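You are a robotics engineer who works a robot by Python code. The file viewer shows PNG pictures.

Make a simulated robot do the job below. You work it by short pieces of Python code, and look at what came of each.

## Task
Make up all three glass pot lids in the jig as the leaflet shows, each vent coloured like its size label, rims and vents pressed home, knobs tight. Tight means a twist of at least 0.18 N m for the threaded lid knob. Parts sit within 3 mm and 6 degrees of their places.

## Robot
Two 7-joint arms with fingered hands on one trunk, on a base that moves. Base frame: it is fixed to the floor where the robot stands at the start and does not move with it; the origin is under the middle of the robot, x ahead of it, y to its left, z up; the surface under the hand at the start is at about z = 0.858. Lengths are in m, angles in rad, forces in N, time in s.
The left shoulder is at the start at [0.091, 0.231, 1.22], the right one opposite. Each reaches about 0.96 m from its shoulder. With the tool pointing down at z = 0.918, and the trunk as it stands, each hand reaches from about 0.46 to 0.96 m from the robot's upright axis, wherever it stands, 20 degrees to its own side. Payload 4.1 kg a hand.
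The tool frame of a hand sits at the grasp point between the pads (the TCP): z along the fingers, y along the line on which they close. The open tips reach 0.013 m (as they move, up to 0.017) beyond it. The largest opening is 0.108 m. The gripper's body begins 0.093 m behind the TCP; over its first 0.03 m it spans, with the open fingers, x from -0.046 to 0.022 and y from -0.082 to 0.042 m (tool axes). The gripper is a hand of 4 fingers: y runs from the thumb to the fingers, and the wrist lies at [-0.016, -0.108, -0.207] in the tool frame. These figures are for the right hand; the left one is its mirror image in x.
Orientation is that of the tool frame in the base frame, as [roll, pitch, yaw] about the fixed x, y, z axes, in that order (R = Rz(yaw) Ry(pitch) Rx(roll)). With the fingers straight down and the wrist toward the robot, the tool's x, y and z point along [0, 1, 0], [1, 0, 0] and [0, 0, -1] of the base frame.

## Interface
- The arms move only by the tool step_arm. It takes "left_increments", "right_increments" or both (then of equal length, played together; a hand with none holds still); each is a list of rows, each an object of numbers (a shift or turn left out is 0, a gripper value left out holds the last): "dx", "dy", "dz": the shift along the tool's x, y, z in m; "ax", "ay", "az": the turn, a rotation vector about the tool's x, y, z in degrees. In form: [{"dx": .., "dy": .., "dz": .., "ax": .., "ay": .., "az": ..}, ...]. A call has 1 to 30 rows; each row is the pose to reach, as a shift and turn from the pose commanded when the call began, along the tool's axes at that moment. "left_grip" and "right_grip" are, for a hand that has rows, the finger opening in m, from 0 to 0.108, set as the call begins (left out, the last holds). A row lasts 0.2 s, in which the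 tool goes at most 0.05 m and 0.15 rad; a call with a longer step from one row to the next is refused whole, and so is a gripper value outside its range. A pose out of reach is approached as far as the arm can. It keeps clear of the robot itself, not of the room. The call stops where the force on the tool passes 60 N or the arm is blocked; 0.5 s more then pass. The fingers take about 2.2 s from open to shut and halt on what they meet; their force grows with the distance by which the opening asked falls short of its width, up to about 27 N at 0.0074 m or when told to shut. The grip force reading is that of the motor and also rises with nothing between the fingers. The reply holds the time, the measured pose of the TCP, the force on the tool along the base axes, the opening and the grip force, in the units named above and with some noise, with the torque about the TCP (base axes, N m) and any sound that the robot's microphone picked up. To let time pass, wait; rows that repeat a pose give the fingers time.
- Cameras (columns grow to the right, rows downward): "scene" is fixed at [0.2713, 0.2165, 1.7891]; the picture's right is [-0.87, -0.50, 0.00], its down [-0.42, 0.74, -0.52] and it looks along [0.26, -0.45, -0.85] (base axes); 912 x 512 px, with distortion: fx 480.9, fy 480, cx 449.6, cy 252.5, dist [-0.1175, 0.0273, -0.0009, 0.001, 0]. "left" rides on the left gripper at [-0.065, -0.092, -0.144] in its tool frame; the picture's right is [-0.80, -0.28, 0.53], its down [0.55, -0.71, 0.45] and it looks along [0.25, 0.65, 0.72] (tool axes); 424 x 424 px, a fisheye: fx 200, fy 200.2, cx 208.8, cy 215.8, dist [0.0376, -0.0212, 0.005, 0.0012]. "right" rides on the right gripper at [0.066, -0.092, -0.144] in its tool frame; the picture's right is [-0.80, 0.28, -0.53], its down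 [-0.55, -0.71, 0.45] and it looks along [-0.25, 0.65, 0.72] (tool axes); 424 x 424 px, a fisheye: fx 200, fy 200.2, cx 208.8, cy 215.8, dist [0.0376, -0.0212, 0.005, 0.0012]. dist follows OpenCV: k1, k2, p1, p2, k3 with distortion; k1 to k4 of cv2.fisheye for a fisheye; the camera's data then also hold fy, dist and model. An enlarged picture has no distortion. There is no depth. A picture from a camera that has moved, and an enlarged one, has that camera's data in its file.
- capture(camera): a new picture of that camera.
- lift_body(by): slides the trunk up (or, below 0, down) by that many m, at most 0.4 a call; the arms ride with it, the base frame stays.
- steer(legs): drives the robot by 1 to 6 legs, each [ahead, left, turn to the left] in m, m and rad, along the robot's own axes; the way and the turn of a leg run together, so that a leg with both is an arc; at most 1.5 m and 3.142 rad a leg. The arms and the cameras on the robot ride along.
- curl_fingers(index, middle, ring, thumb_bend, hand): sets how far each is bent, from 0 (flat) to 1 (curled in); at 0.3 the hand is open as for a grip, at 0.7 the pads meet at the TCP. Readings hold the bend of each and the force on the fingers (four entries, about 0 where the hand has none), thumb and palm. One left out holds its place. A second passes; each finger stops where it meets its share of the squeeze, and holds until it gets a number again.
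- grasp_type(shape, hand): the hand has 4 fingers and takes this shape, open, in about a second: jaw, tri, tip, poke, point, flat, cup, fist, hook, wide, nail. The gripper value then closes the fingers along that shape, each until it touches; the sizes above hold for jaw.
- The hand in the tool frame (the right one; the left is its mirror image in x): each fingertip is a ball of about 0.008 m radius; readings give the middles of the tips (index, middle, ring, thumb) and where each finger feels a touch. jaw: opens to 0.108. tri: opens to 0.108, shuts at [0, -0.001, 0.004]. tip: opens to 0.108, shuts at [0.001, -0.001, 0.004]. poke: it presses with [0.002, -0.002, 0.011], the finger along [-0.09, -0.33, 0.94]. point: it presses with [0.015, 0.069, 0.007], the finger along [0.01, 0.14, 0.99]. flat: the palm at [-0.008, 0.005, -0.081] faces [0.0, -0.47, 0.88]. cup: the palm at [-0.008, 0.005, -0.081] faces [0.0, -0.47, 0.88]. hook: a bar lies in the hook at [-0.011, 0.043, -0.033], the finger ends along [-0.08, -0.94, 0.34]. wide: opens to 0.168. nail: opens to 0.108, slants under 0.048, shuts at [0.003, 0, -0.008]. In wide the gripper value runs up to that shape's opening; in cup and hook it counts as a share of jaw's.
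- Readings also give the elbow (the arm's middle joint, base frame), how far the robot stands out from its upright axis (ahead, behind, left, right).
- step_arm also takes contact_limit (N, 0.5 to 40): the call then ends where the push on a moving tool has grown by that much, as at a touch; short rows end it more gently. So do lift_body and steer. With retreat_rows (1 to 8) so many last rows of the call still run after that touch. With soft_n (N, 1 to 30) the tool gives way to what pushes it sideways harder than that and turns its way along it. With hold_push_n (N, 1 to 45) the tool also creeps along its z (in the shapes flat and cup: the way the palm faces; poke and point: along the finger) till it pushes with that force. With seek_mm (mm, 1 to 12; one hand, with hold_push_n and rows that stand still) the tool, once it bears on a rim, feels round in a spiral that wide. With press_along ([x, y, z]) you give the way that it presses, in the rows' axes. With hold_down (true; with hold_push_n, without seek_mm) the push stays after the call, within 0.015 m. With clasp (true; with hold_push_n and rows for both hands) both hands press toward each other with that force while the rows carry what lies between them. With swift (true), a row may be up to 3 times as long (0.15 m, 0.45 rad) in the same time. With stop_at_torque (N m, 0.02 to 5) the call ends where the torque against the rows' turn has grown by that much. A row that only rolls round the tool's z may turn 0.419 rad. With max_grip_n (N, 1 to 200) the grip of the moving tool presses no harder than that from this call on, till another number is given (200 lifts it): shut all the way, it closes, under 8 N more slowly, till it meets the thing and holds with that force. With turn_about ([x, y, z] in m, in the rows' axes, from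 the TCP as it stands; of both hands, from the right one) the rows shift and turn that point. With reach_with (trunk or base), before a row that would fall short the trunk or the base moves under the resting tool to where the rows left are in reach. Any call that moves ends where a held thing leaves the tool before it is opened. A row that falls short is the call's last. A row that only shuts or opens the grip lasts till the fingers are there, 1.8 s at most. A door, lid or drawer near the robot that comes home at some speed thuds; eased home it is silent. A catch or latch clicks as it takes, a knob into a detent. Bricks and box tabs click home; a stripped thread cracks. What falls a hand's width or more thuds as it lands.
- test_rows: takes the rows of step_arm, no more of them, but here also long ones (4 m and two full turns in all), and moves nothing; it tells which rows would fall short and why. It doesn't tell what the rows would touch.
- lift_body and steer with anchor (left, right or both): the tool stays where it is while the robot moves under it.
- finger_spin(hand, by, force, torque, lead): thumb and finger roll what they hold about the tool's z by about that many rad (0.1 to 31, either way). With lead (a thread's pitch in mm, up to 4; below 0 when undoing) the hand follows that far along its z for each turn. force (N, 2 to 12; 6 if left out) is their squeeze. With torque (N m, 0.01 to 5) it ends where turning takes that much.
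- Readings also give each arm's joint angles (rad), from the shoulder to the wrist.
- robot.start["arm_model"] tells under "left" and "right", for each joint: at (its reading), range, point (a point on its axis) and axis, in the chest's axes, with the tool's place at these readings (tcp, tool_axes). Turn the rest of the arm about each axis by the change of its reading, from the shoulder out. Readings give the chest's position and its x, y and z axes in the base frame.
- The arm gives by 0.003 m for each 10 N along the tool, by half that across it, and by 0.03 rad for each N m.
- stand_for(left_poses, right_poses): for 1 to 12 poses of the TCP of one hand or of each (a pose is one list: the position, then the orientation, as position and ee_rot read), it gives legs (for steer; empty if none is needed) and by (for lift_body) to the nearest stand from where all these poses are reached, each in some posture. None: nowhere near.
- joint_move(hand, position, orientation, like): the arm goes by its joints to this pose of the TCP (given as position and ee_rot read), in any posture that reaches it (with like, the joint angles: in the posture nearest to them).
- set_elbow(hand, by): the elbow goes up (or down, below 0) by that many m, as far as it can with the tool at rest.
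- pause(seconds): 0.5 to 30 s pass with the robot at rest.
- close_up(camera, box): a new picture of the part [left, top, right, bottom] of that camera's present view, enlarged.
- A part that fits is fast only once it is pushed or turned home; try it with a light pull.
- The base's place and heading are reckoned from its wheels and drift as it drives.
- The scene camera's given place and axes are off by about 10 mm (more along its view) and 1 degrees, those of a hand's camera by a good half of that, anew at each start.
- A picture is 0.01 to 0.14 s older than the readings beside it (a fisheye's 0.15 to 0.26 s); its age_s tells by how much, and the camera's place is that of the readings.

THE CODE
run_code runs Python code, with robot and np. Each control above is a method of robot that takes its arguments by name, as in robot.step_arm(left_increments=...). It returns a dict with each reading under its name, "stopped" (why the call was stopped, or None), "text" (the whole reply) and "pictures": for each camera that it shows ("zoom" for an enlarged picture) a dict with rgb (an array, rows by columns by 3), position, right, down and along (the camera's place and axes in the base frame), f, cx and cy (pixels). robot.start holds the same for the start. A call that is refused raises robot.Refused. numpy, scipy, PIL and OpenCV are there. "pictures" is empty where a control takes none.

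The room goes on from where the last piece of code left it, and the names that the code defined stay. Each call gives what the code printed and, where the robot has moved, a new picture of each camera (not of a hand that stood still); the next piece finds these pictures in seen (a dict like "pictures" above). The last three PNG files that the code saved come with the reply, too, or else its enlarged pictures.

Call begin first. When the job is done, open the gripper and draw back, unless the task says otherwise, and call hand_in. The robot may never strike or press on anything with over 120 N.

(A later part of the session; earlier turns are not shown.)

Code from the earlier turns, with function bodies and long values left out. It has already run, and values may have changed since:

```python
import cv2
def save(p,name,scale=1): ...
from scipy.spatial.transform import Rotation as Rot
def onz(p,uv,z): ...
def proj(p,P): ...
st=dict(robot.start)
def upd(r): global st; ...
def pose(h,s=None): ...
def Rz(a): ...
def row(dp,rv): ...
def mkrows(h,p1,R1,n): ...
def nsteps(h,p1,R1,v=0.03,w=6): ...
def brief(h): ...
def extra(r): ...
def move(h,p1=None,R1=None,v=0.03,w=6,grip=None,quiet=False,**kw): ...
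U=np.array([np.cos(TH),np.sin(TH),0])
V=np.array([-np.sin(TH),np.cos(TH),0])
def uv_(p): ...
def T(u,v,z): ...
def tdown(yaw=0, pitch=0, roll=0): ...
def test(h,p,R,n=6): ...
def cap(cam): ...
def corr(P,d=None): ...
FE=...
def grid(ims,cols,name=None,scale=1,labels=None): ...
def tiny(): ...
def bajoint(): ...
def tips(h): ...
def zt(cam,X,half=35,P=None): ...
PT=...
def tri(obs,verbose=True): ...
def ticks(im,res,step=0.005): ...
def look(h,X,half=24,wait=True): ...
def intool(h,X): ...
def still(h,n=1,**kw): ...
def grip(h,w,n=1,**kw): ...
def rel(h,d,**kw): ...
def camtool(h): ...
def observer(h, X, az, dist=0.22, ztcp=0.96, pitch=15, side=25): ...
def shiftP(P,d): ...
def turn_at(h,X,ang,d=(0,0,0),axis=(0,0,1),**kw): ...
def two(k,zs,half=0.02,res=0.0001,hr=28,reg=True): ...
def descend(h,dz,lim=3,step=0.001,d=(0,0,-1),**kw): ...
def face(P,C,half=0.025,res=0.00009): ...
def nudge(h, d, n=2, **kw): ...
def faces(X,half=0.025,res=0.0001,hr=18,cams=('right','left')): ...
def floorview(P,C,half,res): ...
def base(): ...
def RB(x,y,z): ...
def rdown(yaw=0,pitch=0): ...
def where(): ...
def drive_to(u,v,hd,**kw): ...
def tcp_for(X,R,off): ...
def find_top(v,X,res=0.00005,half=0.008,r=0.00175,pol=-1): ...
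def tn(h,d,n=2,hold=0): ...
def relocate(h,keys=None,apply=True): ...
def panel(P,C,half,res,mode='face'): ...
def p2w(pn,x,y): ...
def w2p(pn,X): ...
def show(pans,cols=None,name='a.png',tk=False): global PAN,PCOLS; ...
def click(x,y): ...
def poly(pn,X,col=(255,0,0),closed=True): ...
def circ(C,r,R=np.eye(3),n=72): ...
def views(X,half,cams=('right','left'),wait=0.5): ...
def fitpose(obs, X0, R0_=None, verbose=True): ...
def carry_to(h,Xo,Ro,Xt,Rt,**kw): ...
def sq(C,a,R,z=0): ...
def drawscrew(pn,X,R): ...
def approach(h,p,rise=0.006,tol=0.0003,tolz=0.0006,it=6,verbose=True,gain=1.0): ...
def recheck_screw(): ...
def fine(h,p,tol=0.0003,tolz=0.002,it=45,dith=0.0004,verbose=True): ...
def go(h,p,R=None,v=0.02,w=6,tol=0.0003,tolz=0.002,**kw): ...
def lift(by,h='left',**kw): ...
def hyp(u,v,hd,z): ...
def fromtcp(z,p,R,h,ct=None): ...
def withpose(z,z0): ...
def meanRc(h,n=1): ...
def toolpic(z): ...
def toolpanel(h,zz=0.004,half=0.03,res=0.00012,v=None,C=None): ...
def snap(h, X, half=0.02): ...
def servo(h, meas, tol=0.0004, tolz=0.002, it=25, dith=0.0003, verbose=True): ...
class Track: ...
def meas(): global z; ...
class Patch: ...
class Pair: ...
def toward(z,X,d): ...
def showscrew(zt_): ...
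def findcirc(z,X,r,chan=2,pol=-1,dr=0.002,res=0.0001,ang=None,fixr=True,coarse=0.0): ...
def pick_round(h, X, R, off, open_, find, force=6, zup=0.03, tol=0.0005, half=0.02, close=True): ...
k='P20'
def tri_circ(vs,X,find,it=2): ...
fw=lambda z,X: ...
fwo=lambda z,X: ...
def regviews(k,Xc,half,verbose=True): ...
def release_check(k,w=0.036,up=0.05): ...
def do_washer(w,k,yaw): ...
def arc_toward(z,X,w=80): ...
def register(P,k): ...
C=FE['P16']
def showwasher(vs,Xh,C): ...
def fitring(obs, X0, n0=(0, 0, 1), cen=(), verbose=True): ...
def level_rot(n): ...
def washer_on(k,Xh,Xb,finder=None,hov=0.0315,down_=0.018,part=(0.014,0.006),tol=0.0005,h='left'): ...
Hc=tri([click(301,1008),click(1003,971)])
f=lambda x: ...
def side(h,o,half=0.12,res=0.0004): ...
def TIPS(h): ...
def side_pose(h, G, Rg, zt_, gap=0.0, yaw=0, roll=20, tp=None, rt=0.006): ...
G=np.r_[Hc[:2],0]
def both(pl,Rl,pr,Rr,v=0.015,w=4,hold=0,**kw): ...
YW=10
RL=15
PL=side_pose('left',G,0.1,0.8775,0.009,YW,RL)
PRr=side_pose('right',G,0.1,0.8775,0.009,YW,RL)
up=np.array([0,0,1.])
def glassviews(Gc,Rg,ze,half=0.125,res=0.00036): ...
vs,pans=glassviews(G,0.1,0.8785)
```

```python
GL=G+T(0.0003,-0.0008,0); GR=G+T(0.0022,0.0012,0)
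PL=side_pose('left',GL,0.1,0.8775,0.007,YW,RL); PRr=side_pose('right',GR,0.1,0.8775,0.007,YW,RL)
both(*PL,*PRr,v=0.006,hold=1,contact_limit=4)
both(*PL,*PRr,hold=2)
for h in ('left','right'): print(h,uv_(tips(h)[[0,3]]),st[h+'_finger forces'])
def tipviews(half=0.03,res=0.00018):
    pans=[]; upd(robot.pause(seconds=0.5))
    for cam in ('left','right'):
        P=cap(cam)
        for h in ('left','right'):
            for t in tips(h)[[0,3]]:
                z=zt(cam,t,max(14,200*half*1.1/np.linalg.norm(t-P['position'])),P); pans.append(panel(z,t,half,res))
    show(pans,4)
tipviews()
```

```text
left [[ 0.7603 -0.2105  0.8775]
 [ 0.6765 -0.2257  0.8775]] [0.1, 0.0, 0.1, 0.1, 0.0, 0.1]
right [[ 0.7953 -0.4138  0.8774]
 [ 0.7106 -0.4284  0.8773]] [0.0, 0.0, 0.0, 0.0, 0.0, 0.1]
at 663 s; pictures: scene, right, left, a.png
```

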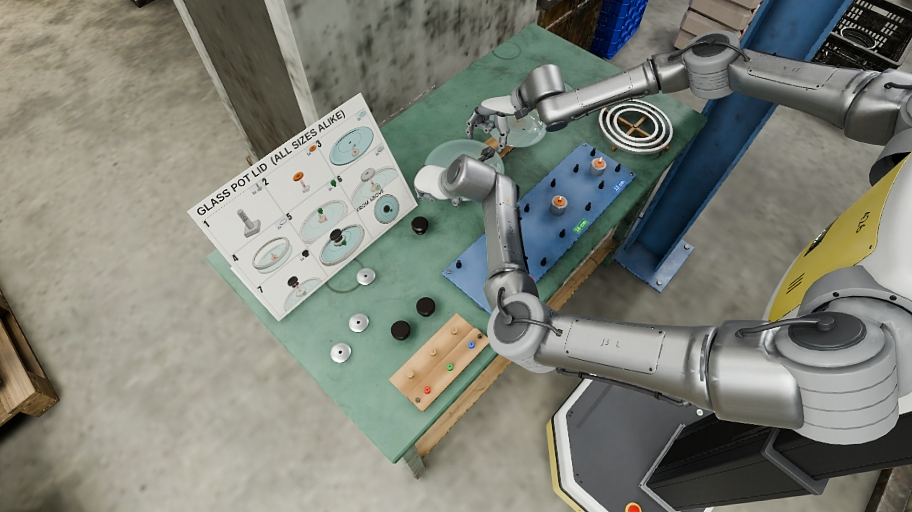

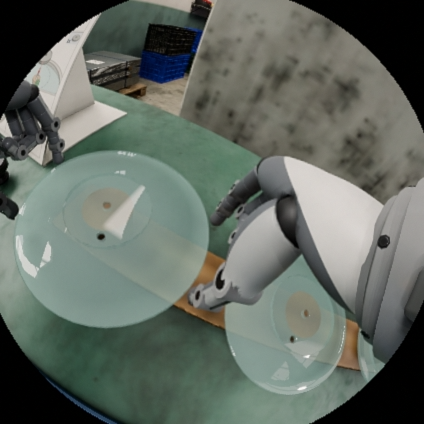

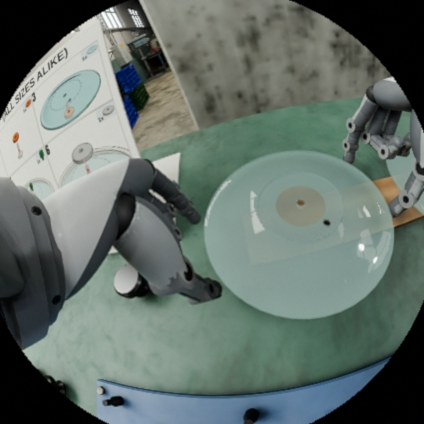

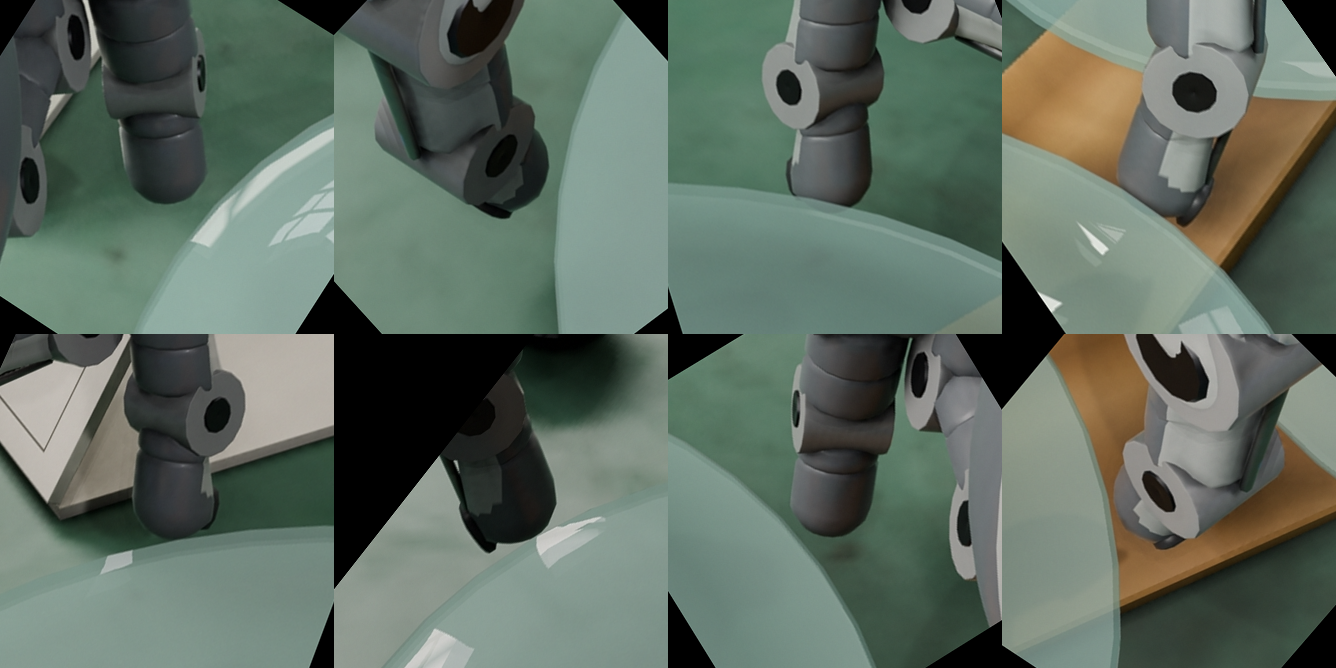

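```python
def bn(dl,dr,n=2,hold=1,**kw):
    rows={}
    for h,d in (('left',dl),('right',dr)):
        dp=pose(h)[1].T@np.array(d,float); a=[row(dp*(i+1)/n,[0,0,0]) for i in range(n)]; rows[h+'_increments']=a+[a[-1]]*hold
    r=upd(robot.step_arm(**rows,**kw))
    if r['stopped']: print(r['stopped'])
    return r
def ff(): return np.array([st['left_finger forces'][0],st['left_finger forces'][4],st['right_finger forces'][0],st['right_finger forces'][4]])
def axis_(): 
    d=tips('left')[[0,3]].mean(0)-tips('right')[[0,3]].mean(0); return d/np.linalg.norm(d),np.linalg.norm(d)
def fstat(tag=''):
    a,d=axis_(); print(tag,'sep %.1f'%(d*1000),'ff',ff(),'FL',uv_(np.array(st.get('left_mean force',st['left_ft_force']))).round(1),'FR',uv_(np.array(st.get('right_mean force',st['right_ft_force']))).round(1),'z',np.r_[tips('left')[[0,3],2],tips('right')[[0,3],2]].round(4))
def squeeze(target=4,step=0.001,it=16):
    for i in range(it):
        a,d=axis_(); a[2]=0
        bn(-a*step,a*step,1,2); fstat(i)
        if ff().mean()>target: break
squeeze(3.5,0.001)
tipviews()
```

```text
0 sep 204.0 ff [0.1 0.  0.  0. ] FL [ 0.1  0.1 -0.4] FR [-0.2  0.  -0.1] z [0.88   0.88   0.8758 0.8756]
1 sep 201.9 ff [0.  0.  0.1 0.6] FL [0.2 0.2 0.1] FR [ 0.3 -0.4  0.5] z [0.88   0.88   0.8752 0.875 ]
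2 sep 198.6 ff [0.  0.  0.1 1.1] FL [ 0.4 -0.2 -0.3] FR [ 0.3 -0.8  0.4] z [0.8784 0.8784 0.8769 0.8767]
3 sep 196.0 ff [0.  0.8 0.  1.8] FL [-0.2  1.2 -0.5] FR [-0.1 -1.5 -0.3] z [0.8786 0.8786 0.8744 0.8758]
4 sep 195.8 ff [1.2 2.4 1.  3.6] FL [-1.1  3.3  0.5] FR [ 0.6 -3.6 -0. ] z [0.8792 0.8794 0.8751 0.8763]
5 sep 193.6 ff [1.1 3.4 1.  3.5] FL [-1.   4.7  0.2] FR [ 0.8 -5.2  1.2] z [0.8795 0.8796 0.8752 0.8761]
6 sep 193.1 ff [2.4 6.  1.  4.2] FL [-1.2  6.6  0.5] FR [ 1.  -5.6 -0.2] z [0.8788 0.8794 0.8744 0.8752]
7 sep 193.1 ff [3.4 6.9 1.8 4.2] FL [-1.9  7.9  0.3] FR [ 1.  -6.1  0.5] z [0.878  0.8783 0.8744 0.874 ]
at 671 s; pictures: scene, right, left, a.png
```

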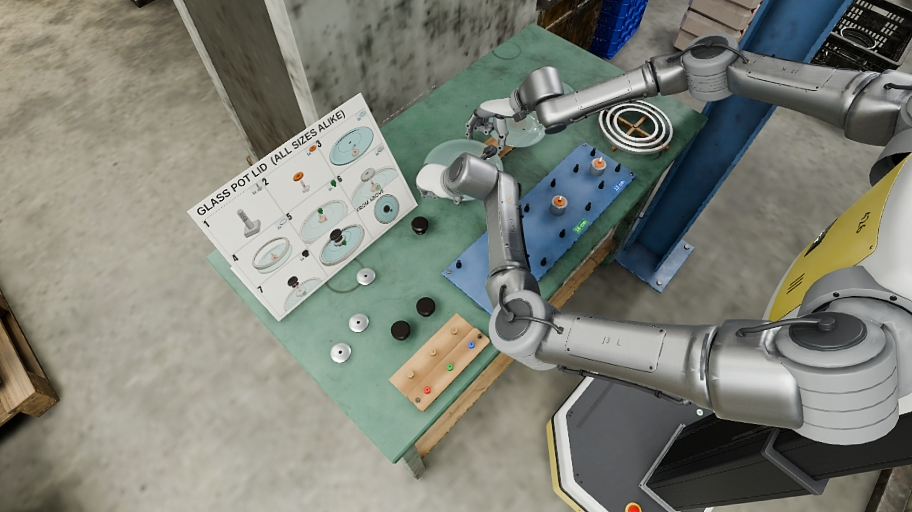

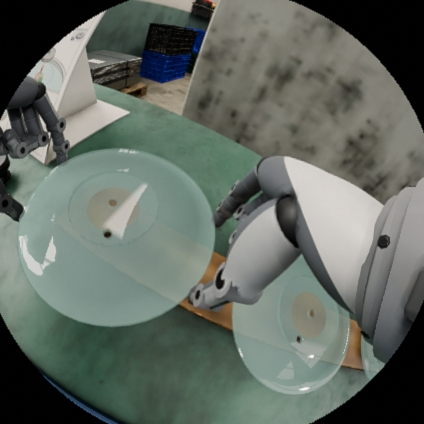

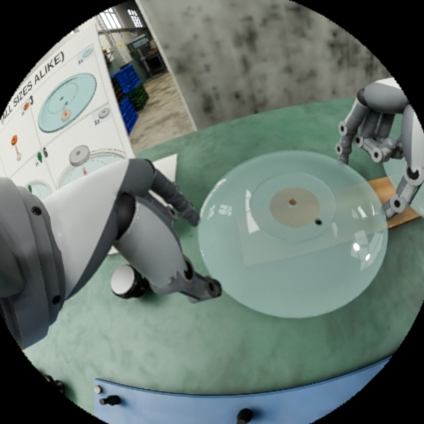

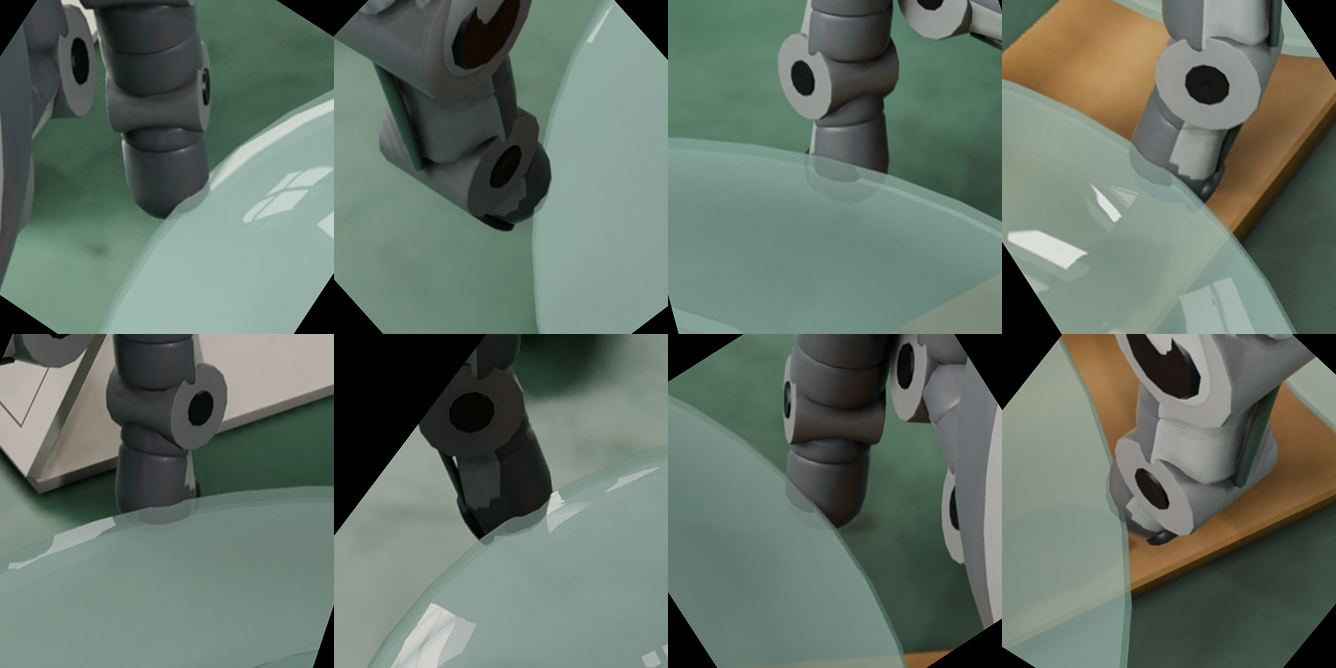

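```python
a,d=axis_(); a[2]=0
bn(a*0.006,-a*0.006,3,1); fstat()
def twist(h,deg,d=(0,0,0)):
    p,R=pose(h); rv=R.T@np.array([0,0,deg]); dp=R.T@np.array(d,float)
    return upd(robot.step_arm(**{h+'_increments':[row(dp/2,rv/2),row(dp,rv),row(dp,rv)]}))
twist('left',-2.0,[0,0,-0.0035]); twist('right',2.0); fstat()
squeeze(4.5,0.001)
tipviews()
```

```text
sep 197.6 ff [0.  0.1 0.1 0. ] FL [-2.   7.9  0.8] FR [ 1.2 -6.6  0.6] z [0.8784 0.8803 0.8758 0.8761]
 sep 199.4 ff [0.  0.  0.1 0. ] FL [-2.   7.9  0.8] FR [ 1.2 -6.6  0.6] z [0.8788 0.8795 0.8759 0.8764]
0 sep 197.9 ff [0.  0.1 0.8 0. ] FL [0.1 0.  0.2] FR [ 0.  -1.1  0.4] z [0.8787 0.8794 0.8744 0.8749]
1 sep 195.7 ff [0.2 1.5 1.7 0. ] FL [-0.6  1.5  0.2] FR [ 0.9 -1.   0.2] z [0.8776 0.8785 0.8746 0.8759]
2 sep 195.3 ff [0.6 2.7 2.9 0.4] FL [-1.1  2.5  0.6] FR [ 1.2 -2.1  0. ] z [0.8781 0.8779 0.8753 0.8759]
3 sep 194.9 ff [0.7 3.3 3.5 0.6] FL [-1.1  3.6  0.2] FR [ 1.9 -3.3 -0.9] z [0.8784 0.8782 0.8755 0.8761]
4 sep 192.6 ff [1.3 4.1 4.1 1.3] FL [-2.2  4.8 -0.9] FR [ 2.1 -4.7 -0.5] z [0.8777 0.8777 0.875  0.8767]
5 sep 192.5 ff [1.4 5.7 5.6 1.1] FL [-2.8  6.2 -0.4] FR [ 2.5 -6.5 -0. ] z [0.8776 0.878  0.8748 0.8765]
6 sep 192.1 ff [2.3 6.7 6.6 2.4] FL [-3.5  7.9 -0.3] FR [ 3.1 -8.1 -0.9] z [0.8774 0.8789 0.8753 0.8742]
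7 sep 190.5 ff [3.3 8.5 7.5 3.5] FL [-4.  10.4  0.4] FR [  3.6 -10.   -0.9] z [0.8778 0.8799 0.8757 0.8768]
at 681 s; pictures: scene, a.png
```

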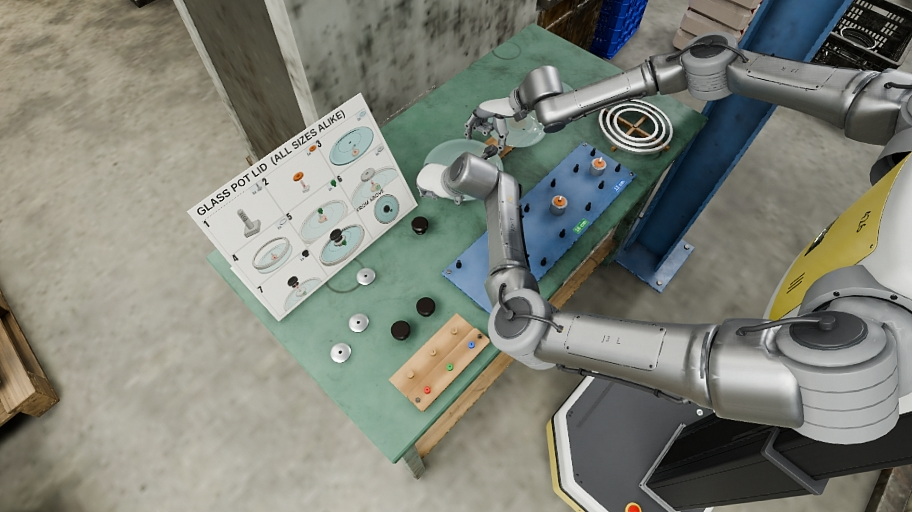

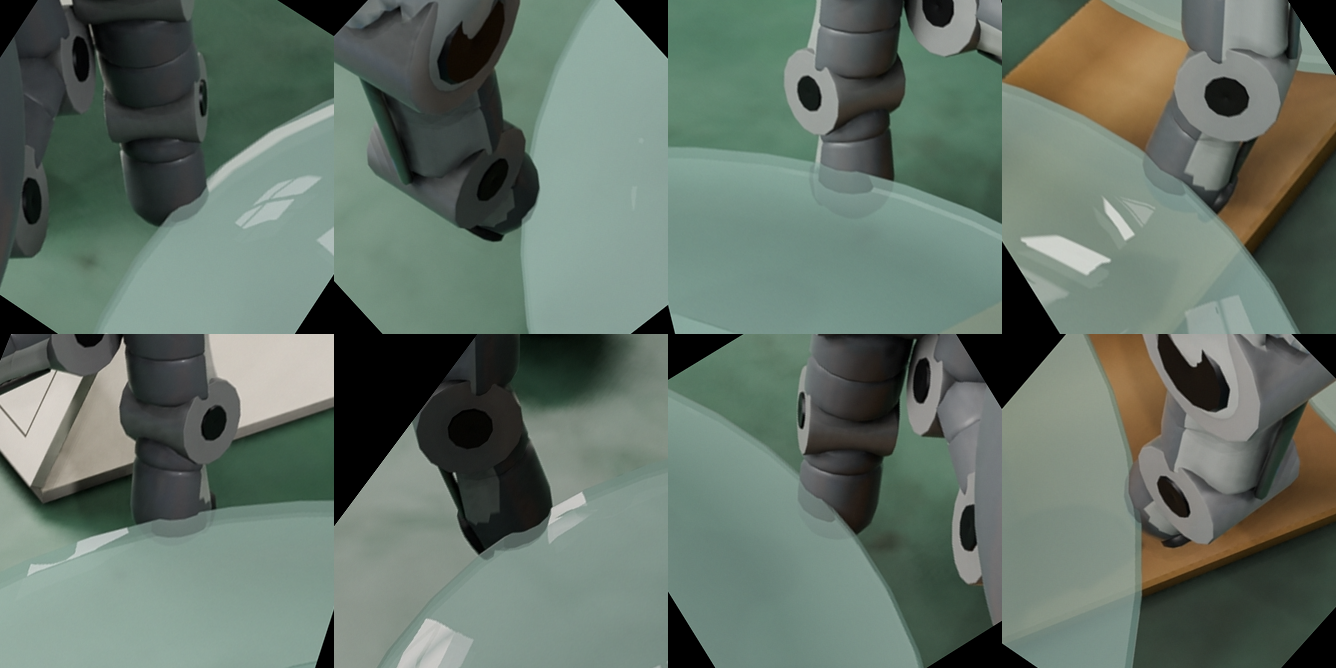

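```python
def meanF(t=1.0):
    upd(robot.pause(seconds=t)); return np.array(st['left_mean force']),np.array(st['right_mean force'])
def balance(target=11,it=4,tol=1.2,verbose=True):
    for i in range(it):
        FL,FR=meanF(0.8); a,d=axis_(); a[2]=0; a/=np.linalg.norm(a); t=np.cross(up,a)
        Fi=(FL-FR)/2; ax=Fi@a; la=Fi@t
        if verbose: print('  axial %.1f lateral %.1f weight L %.1f R %.1f'%(ax,la,-FL[2],-FR[2]),'ff',ff(),'z',np.r_[tips('left')[[0,3],2],tips('right')[[0,3],2]].round(4))
        if abs(ax-target)<tol*1.5 and abs(la)<tol: break
        if i==it-1: break
        dd=np.clip((ax-target)*0.0004,-0.002,0.002)*a+np.clip(la*0.0005,-0.0015,0.0015)*t
        bn(dd,-dd,1,1)
balance()
lift(0.006); balance(it=1)
lift(0.012); balance(it=2)
tipviews()
```

```text
axial 11.1 lateral 1.7 weight L 0.4 R 0.4 ff [3.8 8.3 7.5 4.5] z [0.878  0.878  0.8756 0.8761]
  axial 10.4 lateral 1.5 weight L 0.6 R 1.4 ff [4.8 7.4 7.7 4.5] z [0.8775 0.8778 0.8746 0.8751]
  axial 10.0 lateral 1.3 weight L 0.9 R 1.0 ff [4.7 6.9 6.6 4.9] z [0.8787 0.8781 0.874  0.8751]
  axial 10.9 lateral 0.5 weight L -0.1 R -0.3 ff [5.9 6.9 5.9 5.6] z [0.8787 0.8789 0.8737 0.8744]
lift 0.006 -> [-1.5 -0.1  5.9] F [0.3, 10.7, -1.5] ff [5.7, 0.0, 0.0, 0.0, 5.8, 0.0] 
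  axial 10.7 lateral 0.0 weight L 1.1 R 1.6 ff [5.9 5.6 5.7 5.9] z [0.8844 0.8849 0.8822 0.8812]
lift 0.012 -> [0.3 0.4 9.7] F [0.1, 11.4, -0.3] ff [5.9, 0.1, 0.1, 0.1, 5.7, 0.0] 
  axial 10.9 lateral 0.1 weight L -0.0 R 1.5 ff [5.7 6.  6.  6.2] z [0.8937 0.8949 0.8929 0.8927]
at 691 s; pictures: scene, right, left, a.png
```

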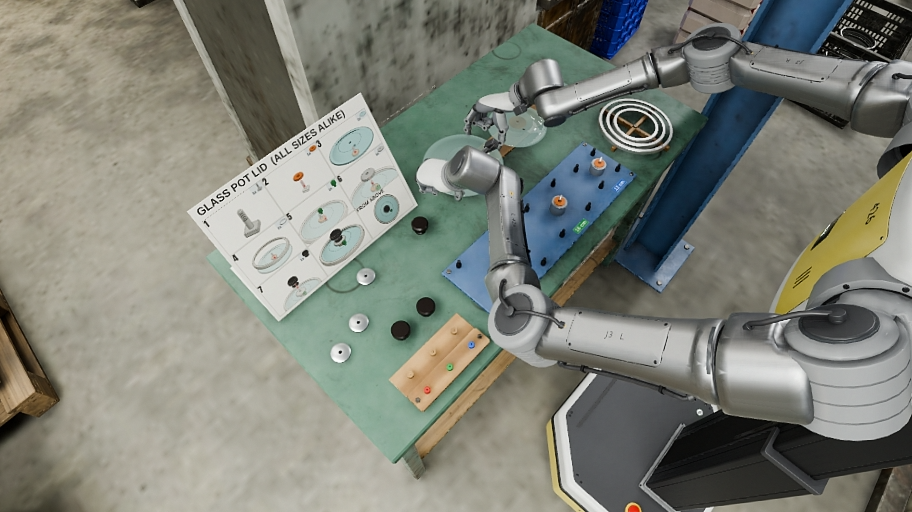

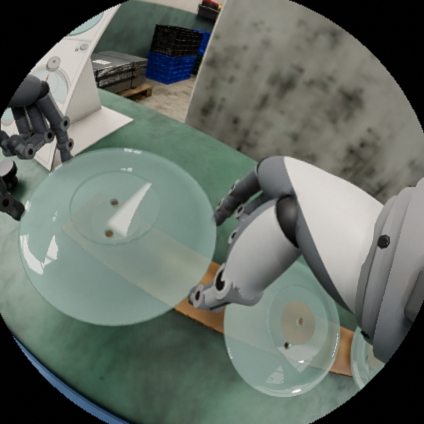

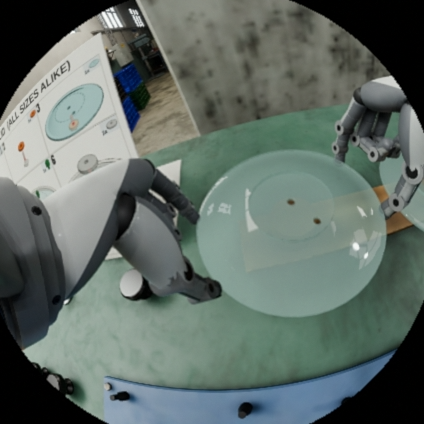

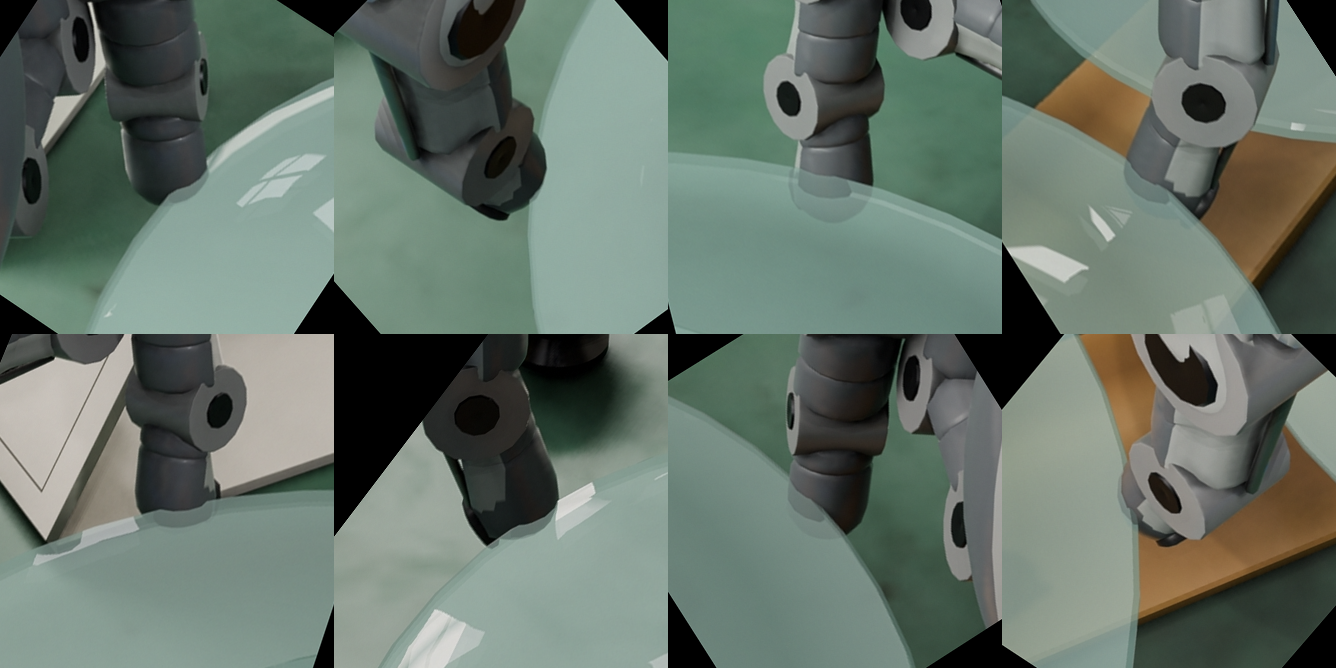

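```python
def holepix():
    out=[]
    for h in ('left','right'):
        P=cap(h); c=proj(corr(P),gcentre())[0]; out.append(c.round(1))
    return out
def gcentre(dz=0.0185): 
    return np.vstack([tips('left')[[0,3]],tips('right')[[0,3]]]).mean(0)+[0,0,dz]
def carry(d,seg=0.05,v=0.008,target=11):
    d=np.array(d,float); n=int(np.ceil(np.linalg.norm(d)/seg))
    for i in range(n):
        r=bn(d/n,d/n,max(2,int(np.ceil(np.linalg.norm(d/n)/v))),0)
        if r['stopped']: return r
        balance(target,it=3,tol=1.4)
        assert ff().min()>1.5,'grip fading'
lift(0.036); balance(it=2)
g=gcentre(); print(uv_(g))
d=FE['P20']-g; d[2]=0
carry(d,0.06)
k='P20'; C=FE[k]; print(uv_(gcentre()-C),st['left_joint angles'],st['right_joint angles'])
vs=views(C+[0,0,0.03],0.045,('left','right'))
show([panel(v,C+[0,0,0.03],0.04,0.00012) for v in vs])
```

```text
lift 0.036 -> [ 0.4  0.7 34. ] F [0.7, 11.2, -1.4] ff [5.9, 0.1, 0.0, 0.0, 5.6, 0.1] 
  axial 10.7 lateral -0.7 weight L 1.5 R 1.3 ff [6.  5.1 4.8 7.1] z [0.932  0.9318 0.9272 0.9288]
[ 0.7359 -0.3202  0.9485]
  axial 10.6 lateral 0.2 weight L 1.2 R 1.5 ff [5.3 5.  6.3 5.3] z [0.9298 0.9304 0.9286 0.9288]
  axial -0.2 lateral -0.3 weight L 0.2 R 0.1 ff [0. 0. 0. 0.] z [0.9307 0.932  0.928  0.9292]
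  axial -0.0 lateral -0.1 weight L -0.1 R -0.0 ff [0.  0.  0.1 0.1] z [0.9309 0.932  0.9292 0.9304]
  axial -0.0 lateral -0.0 weight L 0.3 R -0.0 ff [0.  0.1 0.  0.1] z [0.9314 0.9327 0.9285 0.9297]
Traceback (most recent call last):
  File "code95", line 18, in <module>
    carry(d,0.06)
    ~~~~~^^^^^^^^
  File "code95", line 14, in carry
    assert ff().min()>1.5,'grip fading'
           ^^^^^^^^^^^^^^
AssertionError: grip fading
at 702 s; pictures: scene, right, left
```

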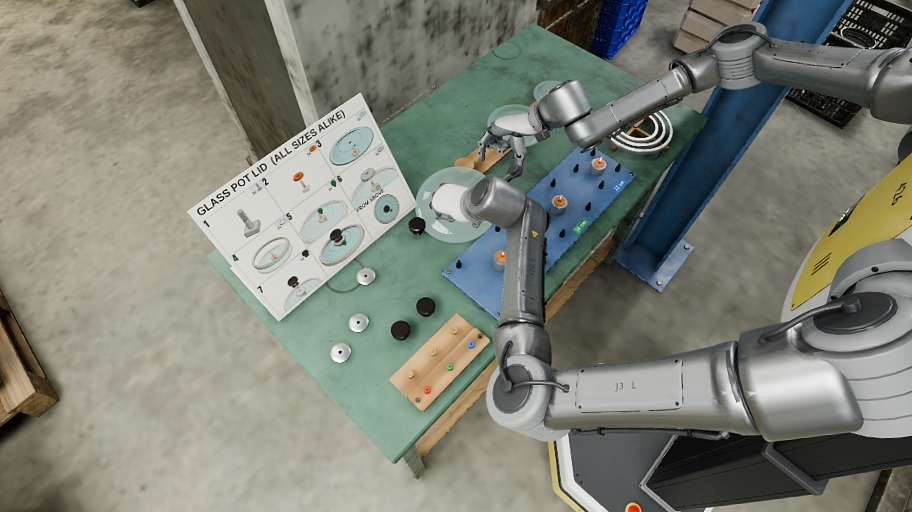

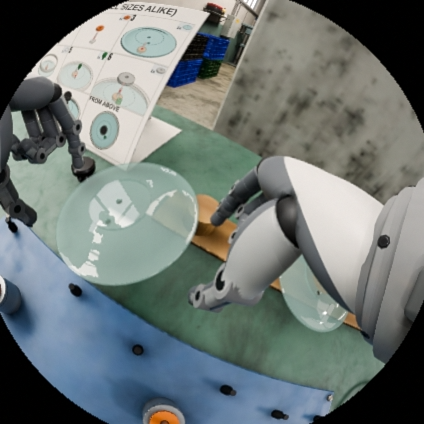

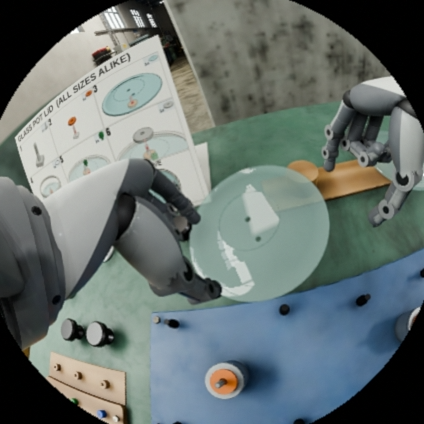

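```python
print(st['text'][-300:])
bn([0,0,0.06],[0,0,0.06],6,0)
Gf=T(0.66,-0.24,0.865)
vs=[snap(h,Gf,0.14) for h in ('left','right')]; sc=zt('scene',Gf,60)
show([panel(v,Gf,0.14,0.0004) for v in vs]); save(sc,'b.png')
```

```text
lbow: [0.1776, -0.7285, 1.2401]
trunk travel left (down, up): [-0.908, 0.032]
robot x, y, heading: [-0.1351, -0.2751, -0.23]
stands out: [0.786, 0.289, 0.471, 0.441]
chest position: [-0.1292, -0.2788, 1.4011]
chest axes: [[0.9733, -0.2293, -0.0045], [0.2293, 0.9733, -0.0001], [0.0045, -0.0009, 1.0]]
at 705 s; pictures: scene, right, left, a.png, b.png
```

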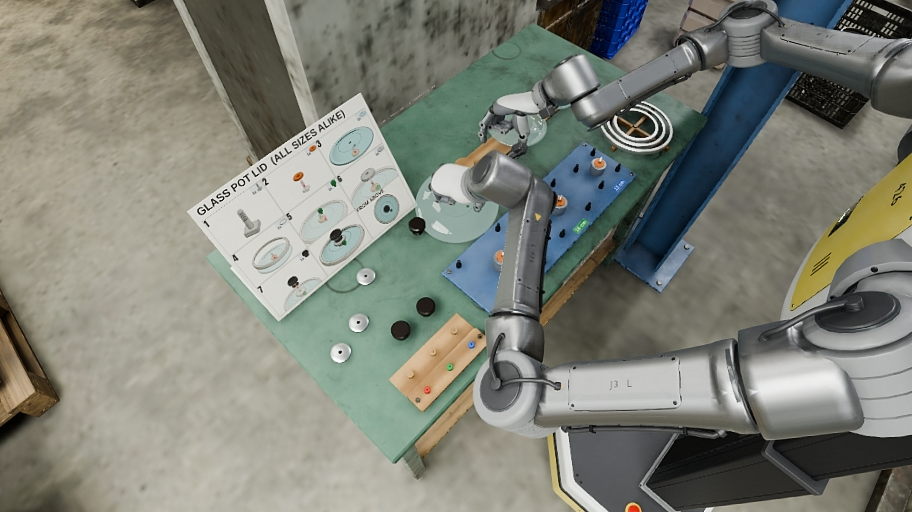

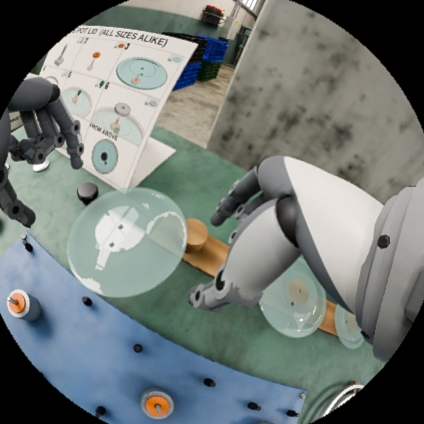

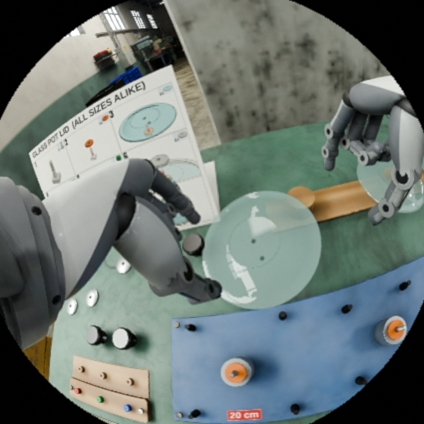

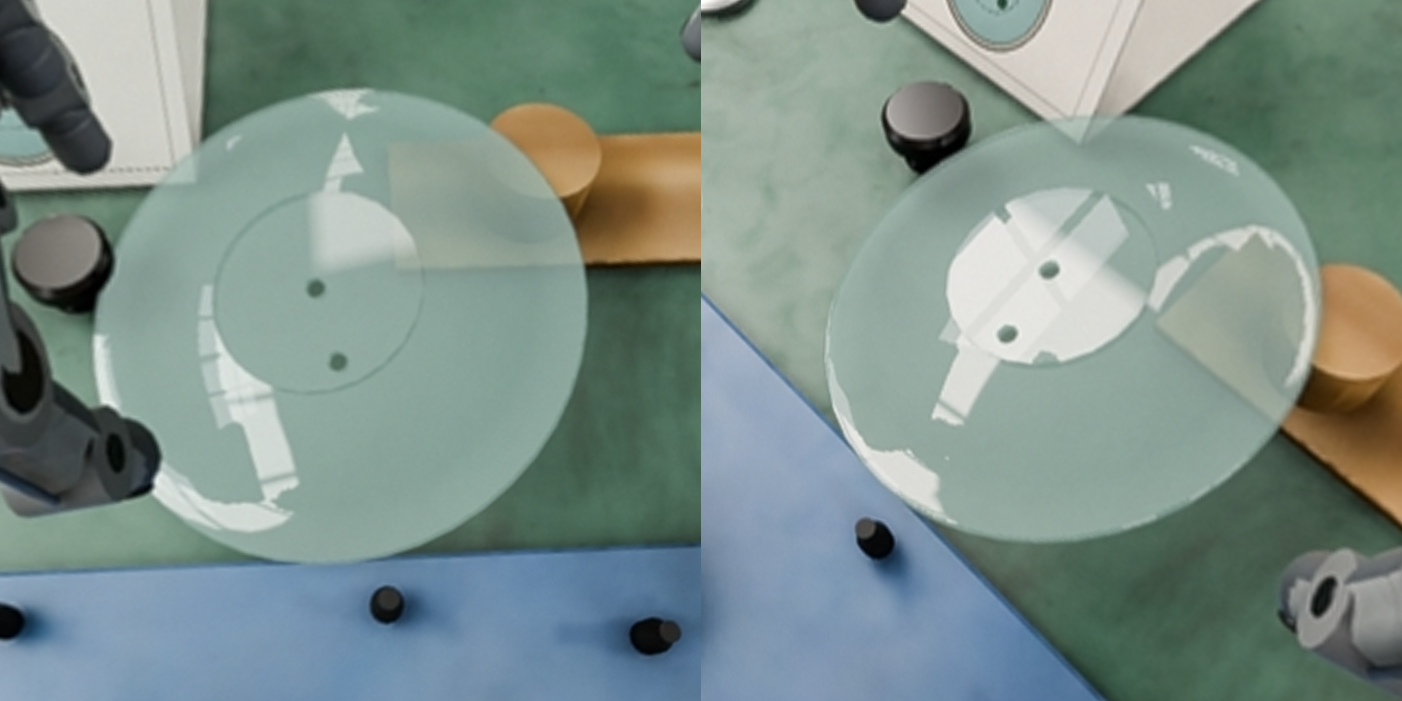

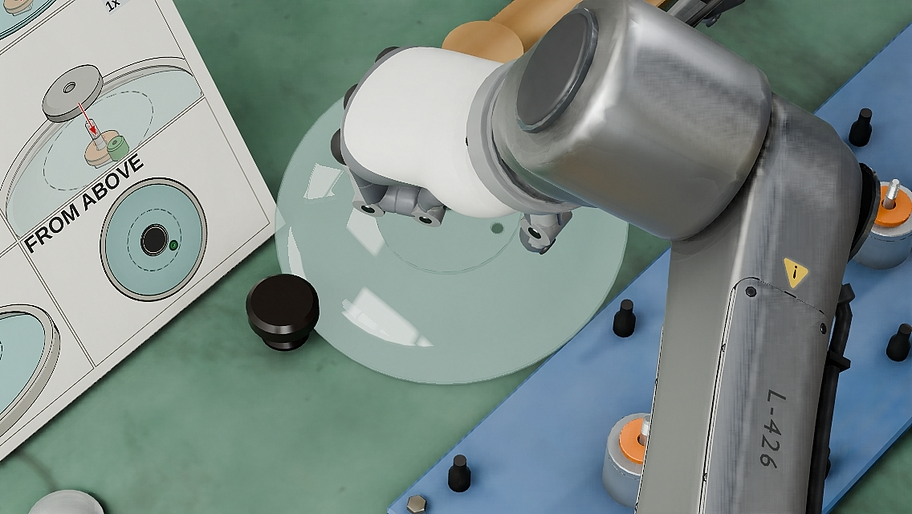

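```python
Hc2=tri([click(316,288),click(1049,270)])
pts=[(94,345),(345,563),(587,300),(500,500),(220,535),(340,90),(520,150),(150,200),(826,350),(1040,541),(1322,310),(1220,485),(900,500),(1100,117),(1280,190)]
Ge,n=fitring([(click(*p),0.1,0) for p in pts],Hc2-[0,0,0.017],cen=[(click(316,288),0.0175),(click(1049,270),0.0175)])
Ped=tri([click(544,151),click(1350,320)]); Kn=tri([click(58,256),click(926,110)])
print('ped dir',np.degrees(np.arctan2(*(uv_(Ped-Ge)[[1,0]]))),np.linalg.norm((Ped-Ge)[:2]),'low dir',np.degrees(np.arctan2(*(uv_(n)[[1,0]]))))
print('leaflet corner',uv_(onz(corr(click(1082,142)[0]),click(1082,142)[1],0.853)))
for p in [(100,571),(500,551)]: print('jig edge',uv_(onz(corr(click(*p)[0]),click(*p)[1],0.859)))
print('pin',uv_(tri([click(387,598),click(867,530)],False)))
tiny()
```

```text
tri [ 0.6714 -0.2279  0.8977] miss mm [0.58, 0.58]
centre [ 0.6756 -0.2302  0.8755] normal [-0.0811  0.2346  0.9687] tilt 14.4 res [-0.21 -0.1   0.25  2.06 -3.35  0.24 -0.44 -1.89  0.12 -0.86 -1.03  0.02 -0.51  0.66 -1.48  0.78  1.66  0.26 -0.15 -0.58 -0.26]
tri [ 0.7301 -0.3214  0.8976] miss mm [1.1, 1.1]
tri [ 0.7009 -0.1249  0.8813] miss mm [1.03, 1.03]
ped dir -59.12556163156645 0.1062214255590742 low dir 109.06007713164183
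leaflet corner [ 0.7547 -0.1709  0.853 ]
jig edge [ 0.5793 -0.1451  0.859 ]
jig edge [ 0.579  -0.2909  0.859 ]
pin [ 0.5617 -0.2472  0.8823]
at 705 s; pictures: t.png
```

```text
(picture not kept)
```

```python
G0=T(0.674,-0.229,0); PED=np.r_[Hc[:2],0]
move('right',T(0.62,-0.46,1.0),tdown(20,0),quiet=True)
still('left',5,grip=0.04); print(TIPS('left'))
p,R=side_pose('left',G0,0.098,0.859,0.008,25,8); test('left',p,R)
move('left',p+0.06*up,R,quiet=True); move('left',p+0.012*up,R,v=0.01,contact_limit=3)
descend('left',0.018,2.0,step=0.002); print(uv_(tips('left')[[0,3]]))
nudge('left',[0,0,0.0015]); print(uv_(tips('left')[[0,3]]))
vs=views(tips('left')[[0,3]].mean(0),0.07,('left','right'))
show([panel(v,tips('left')[[0,3]].mean(0),0.06,0.00022) for v in vs])
```

```text
[[-0.0002  0.0275  0.0045]
 [ 0.0017 -0.0284  0.003 ]]
[ 0.6287 -0.131   0.8628] every row is in reach | q [ 0.58  0.45 -0.97  1.34  0.06 -1.15  1.6 ] 0.0 elb [0.24 0.06 1.12]
left p [ 0.5822 -0.265   0.8747] rot [178.8   8.1 104.4] F [0.1, 0.4, -0.5] T [0.02, 0.0, 0.01] w 0.0418 gf 0.1 ff [0.0, 0.0, 0.0, 0.0, 0.1, 0.1] | stop: None
left p [ 0.5849 -0.2649  0.8649] rot [178.8   8.1 104.4] F [-0.5, 0.1, 1.1] T [-0.02, 0.05, 0.02] w 0.0396 gf 0.0 ff [0.0, 0.1, 0.0, 0.1, 1.6, 0.0] | stop: stopped in row 6 (left hand): the force on the tool changed by as much as was asked; the commanded pose now lies on the row's line, as far along as the tool got
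   moved [ 2.6  0.7 -9.8]
[[ 0.6537 -0.1179  0.8611]
 [ 0.6018 -0.1419  0.8616]]
[[ 0.6515 -0.1173  0.8618]
 [ 0.6014 -0.1403  0.8612]]
at 715 s; pictures: scene, right, left, a.png
```

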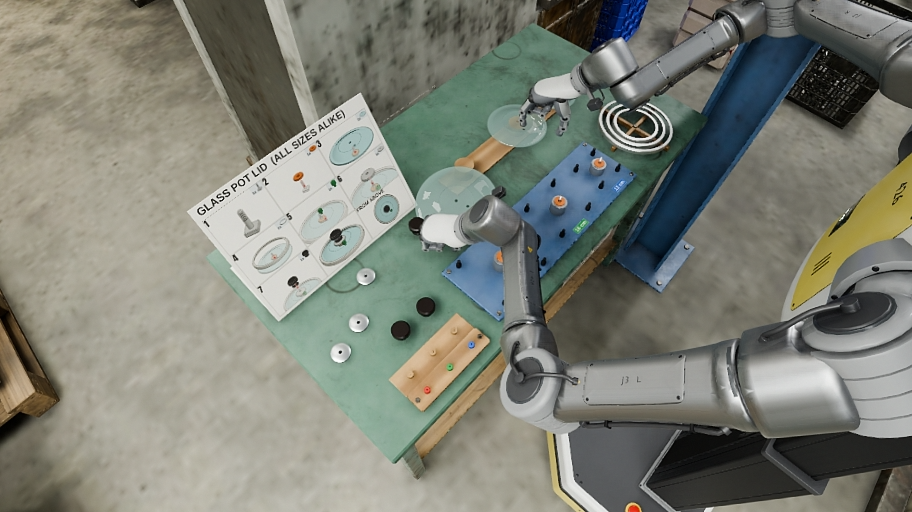

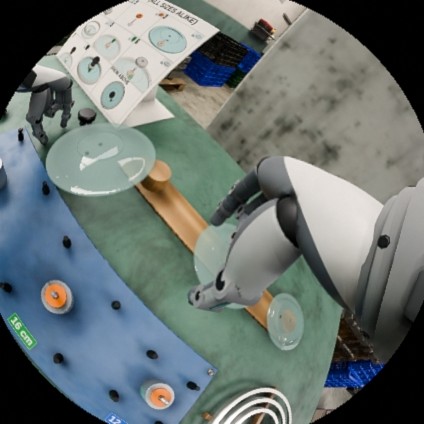

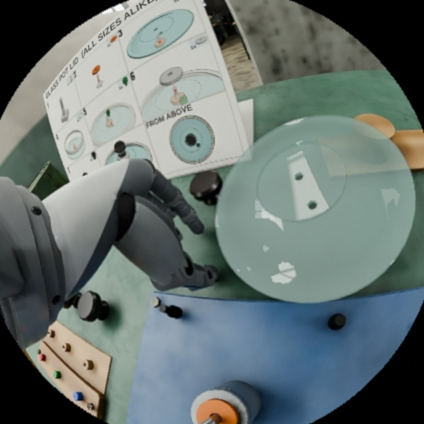

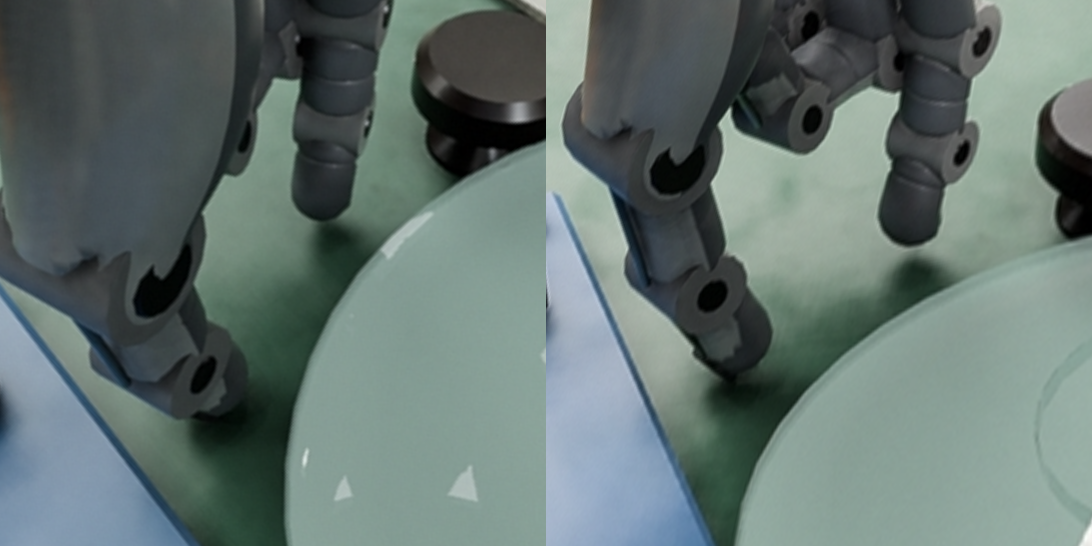

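```python
p,R=pose('left'); th=tips('left')[3]; M=Rot.from_rotvec(R[:,0]*3.0,degrees=True).as_matrix()
if (M@(tips('left')[0]-th))[2]>(tips('left')[0]-th)[2]: M=M.T
move('left',th+M@(p-th),M@R,quiet=True); print(uv_(tips('left')[[0,3]]),st['left_finger forces'])
dirp=(PED-G0)/np.linalg.norm(PED-G0)
def push(dist,lim=7):
    p,R=pose('left'); dp=R.T@(dirp*dist); n=int(dist/0.002)
    r=upd(robot.step_arm(left_increments=[row(dp*(i+1)/n,[0,0,0]) for i in range(n)],contact_limit=lim)); brief('left'); extra(r); print(uv_(tips('left')[[0,3]]))
def glasslook(Gx,half=0.13):
    vs=[snap(h,Gx,half) for h in ('left','right')]
    show([panel(v,Gx,half,half/280) for v in vs])
push(0.04)
glasslook(G0+dirp*0.03+[0,0,0.88])
```

```text
[[ 0.6528 -0.1185  0.859 ]
 [ 0.6025 -0.141   0.8612]] [0.1, 0.1, 0.1, 0.0, 0.0, 0.1]
left p [ 0.5962 -0.3026  0.8639] rot [-178.6    7.9  104.4] F [-1.3, 0.5, 0.1] T [0.02, -0.03, 0.03] w 0.0383 gf 0.1 ff [1.1, 0.0, 0.0, 0.0, 0.0, 0.1] | stop: None
[[ 0.6713 -0.1533  0.8589]
 [ 0.6227 -0.1751  0.8608]]
at 721 s; pictures: scene, left, a.png
```

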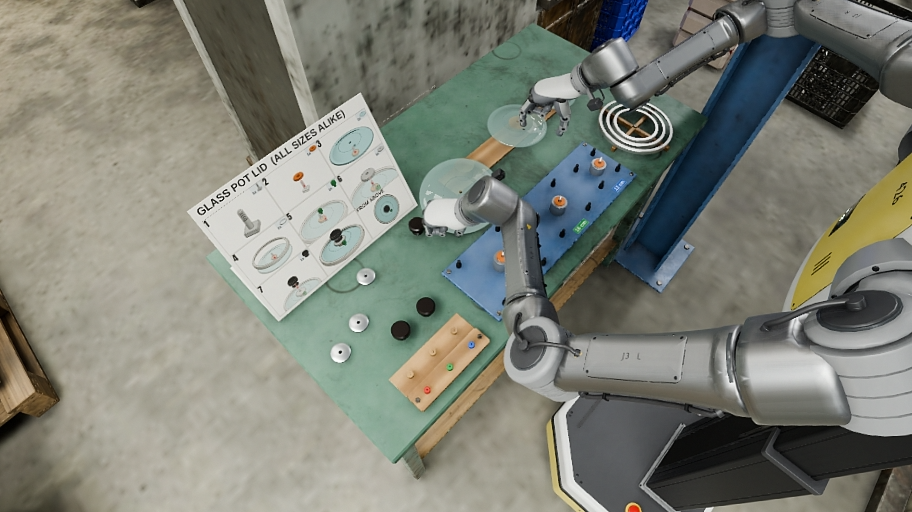

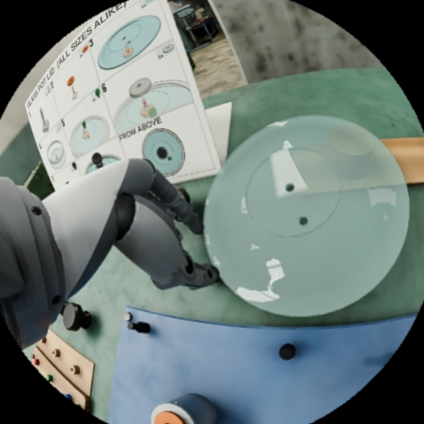

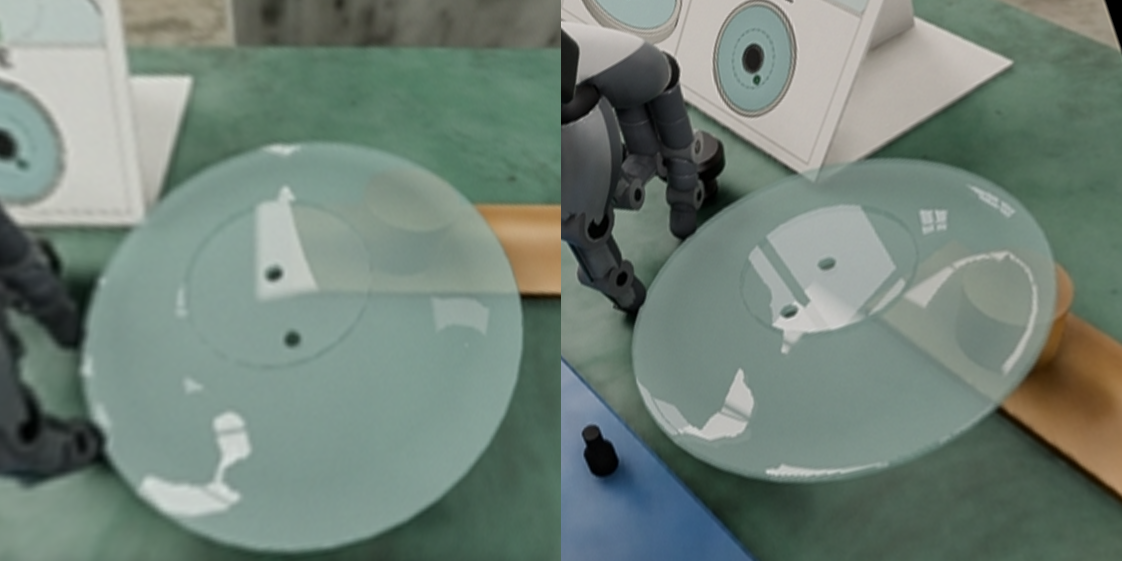

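```python
Hn=tri([click(274,273),click(827,264)]); G1=np.r_[Hn[:2],0]-np.r_[n[:2],0]*0.012
dirp=(PED-G1); print(uv_(dirp),np.linalg.norm(dirp)); dirp/=np.linalg.norm(dirp)
push(0.04)
glasslook(G1+dirp*0.04+[0,0,0.88])
```

```text
tri [ 0.6839 -0.2517  0.8932] miss mm [0.01, 0.01]
[ 0.0481 -0.0659  0.    ] 0.0815866443568065
left p [ 0.6106 -0.339   0.8638] rot [-178.6    7.8  104.3] F [-0.7, 1.7, 0.6] T [0.01, 0.03, 0.0] w 0.0396 gf 0.1 ff [0.5, 0.0, 0.1, 0.0, 0.8, 0.0] | stop: None
[[ 0.6951 -0.1836  0.8595]
 [ 0.6447 -0.2074  0.8607]]
at 726 s; pictures: scene, left, a.png
```

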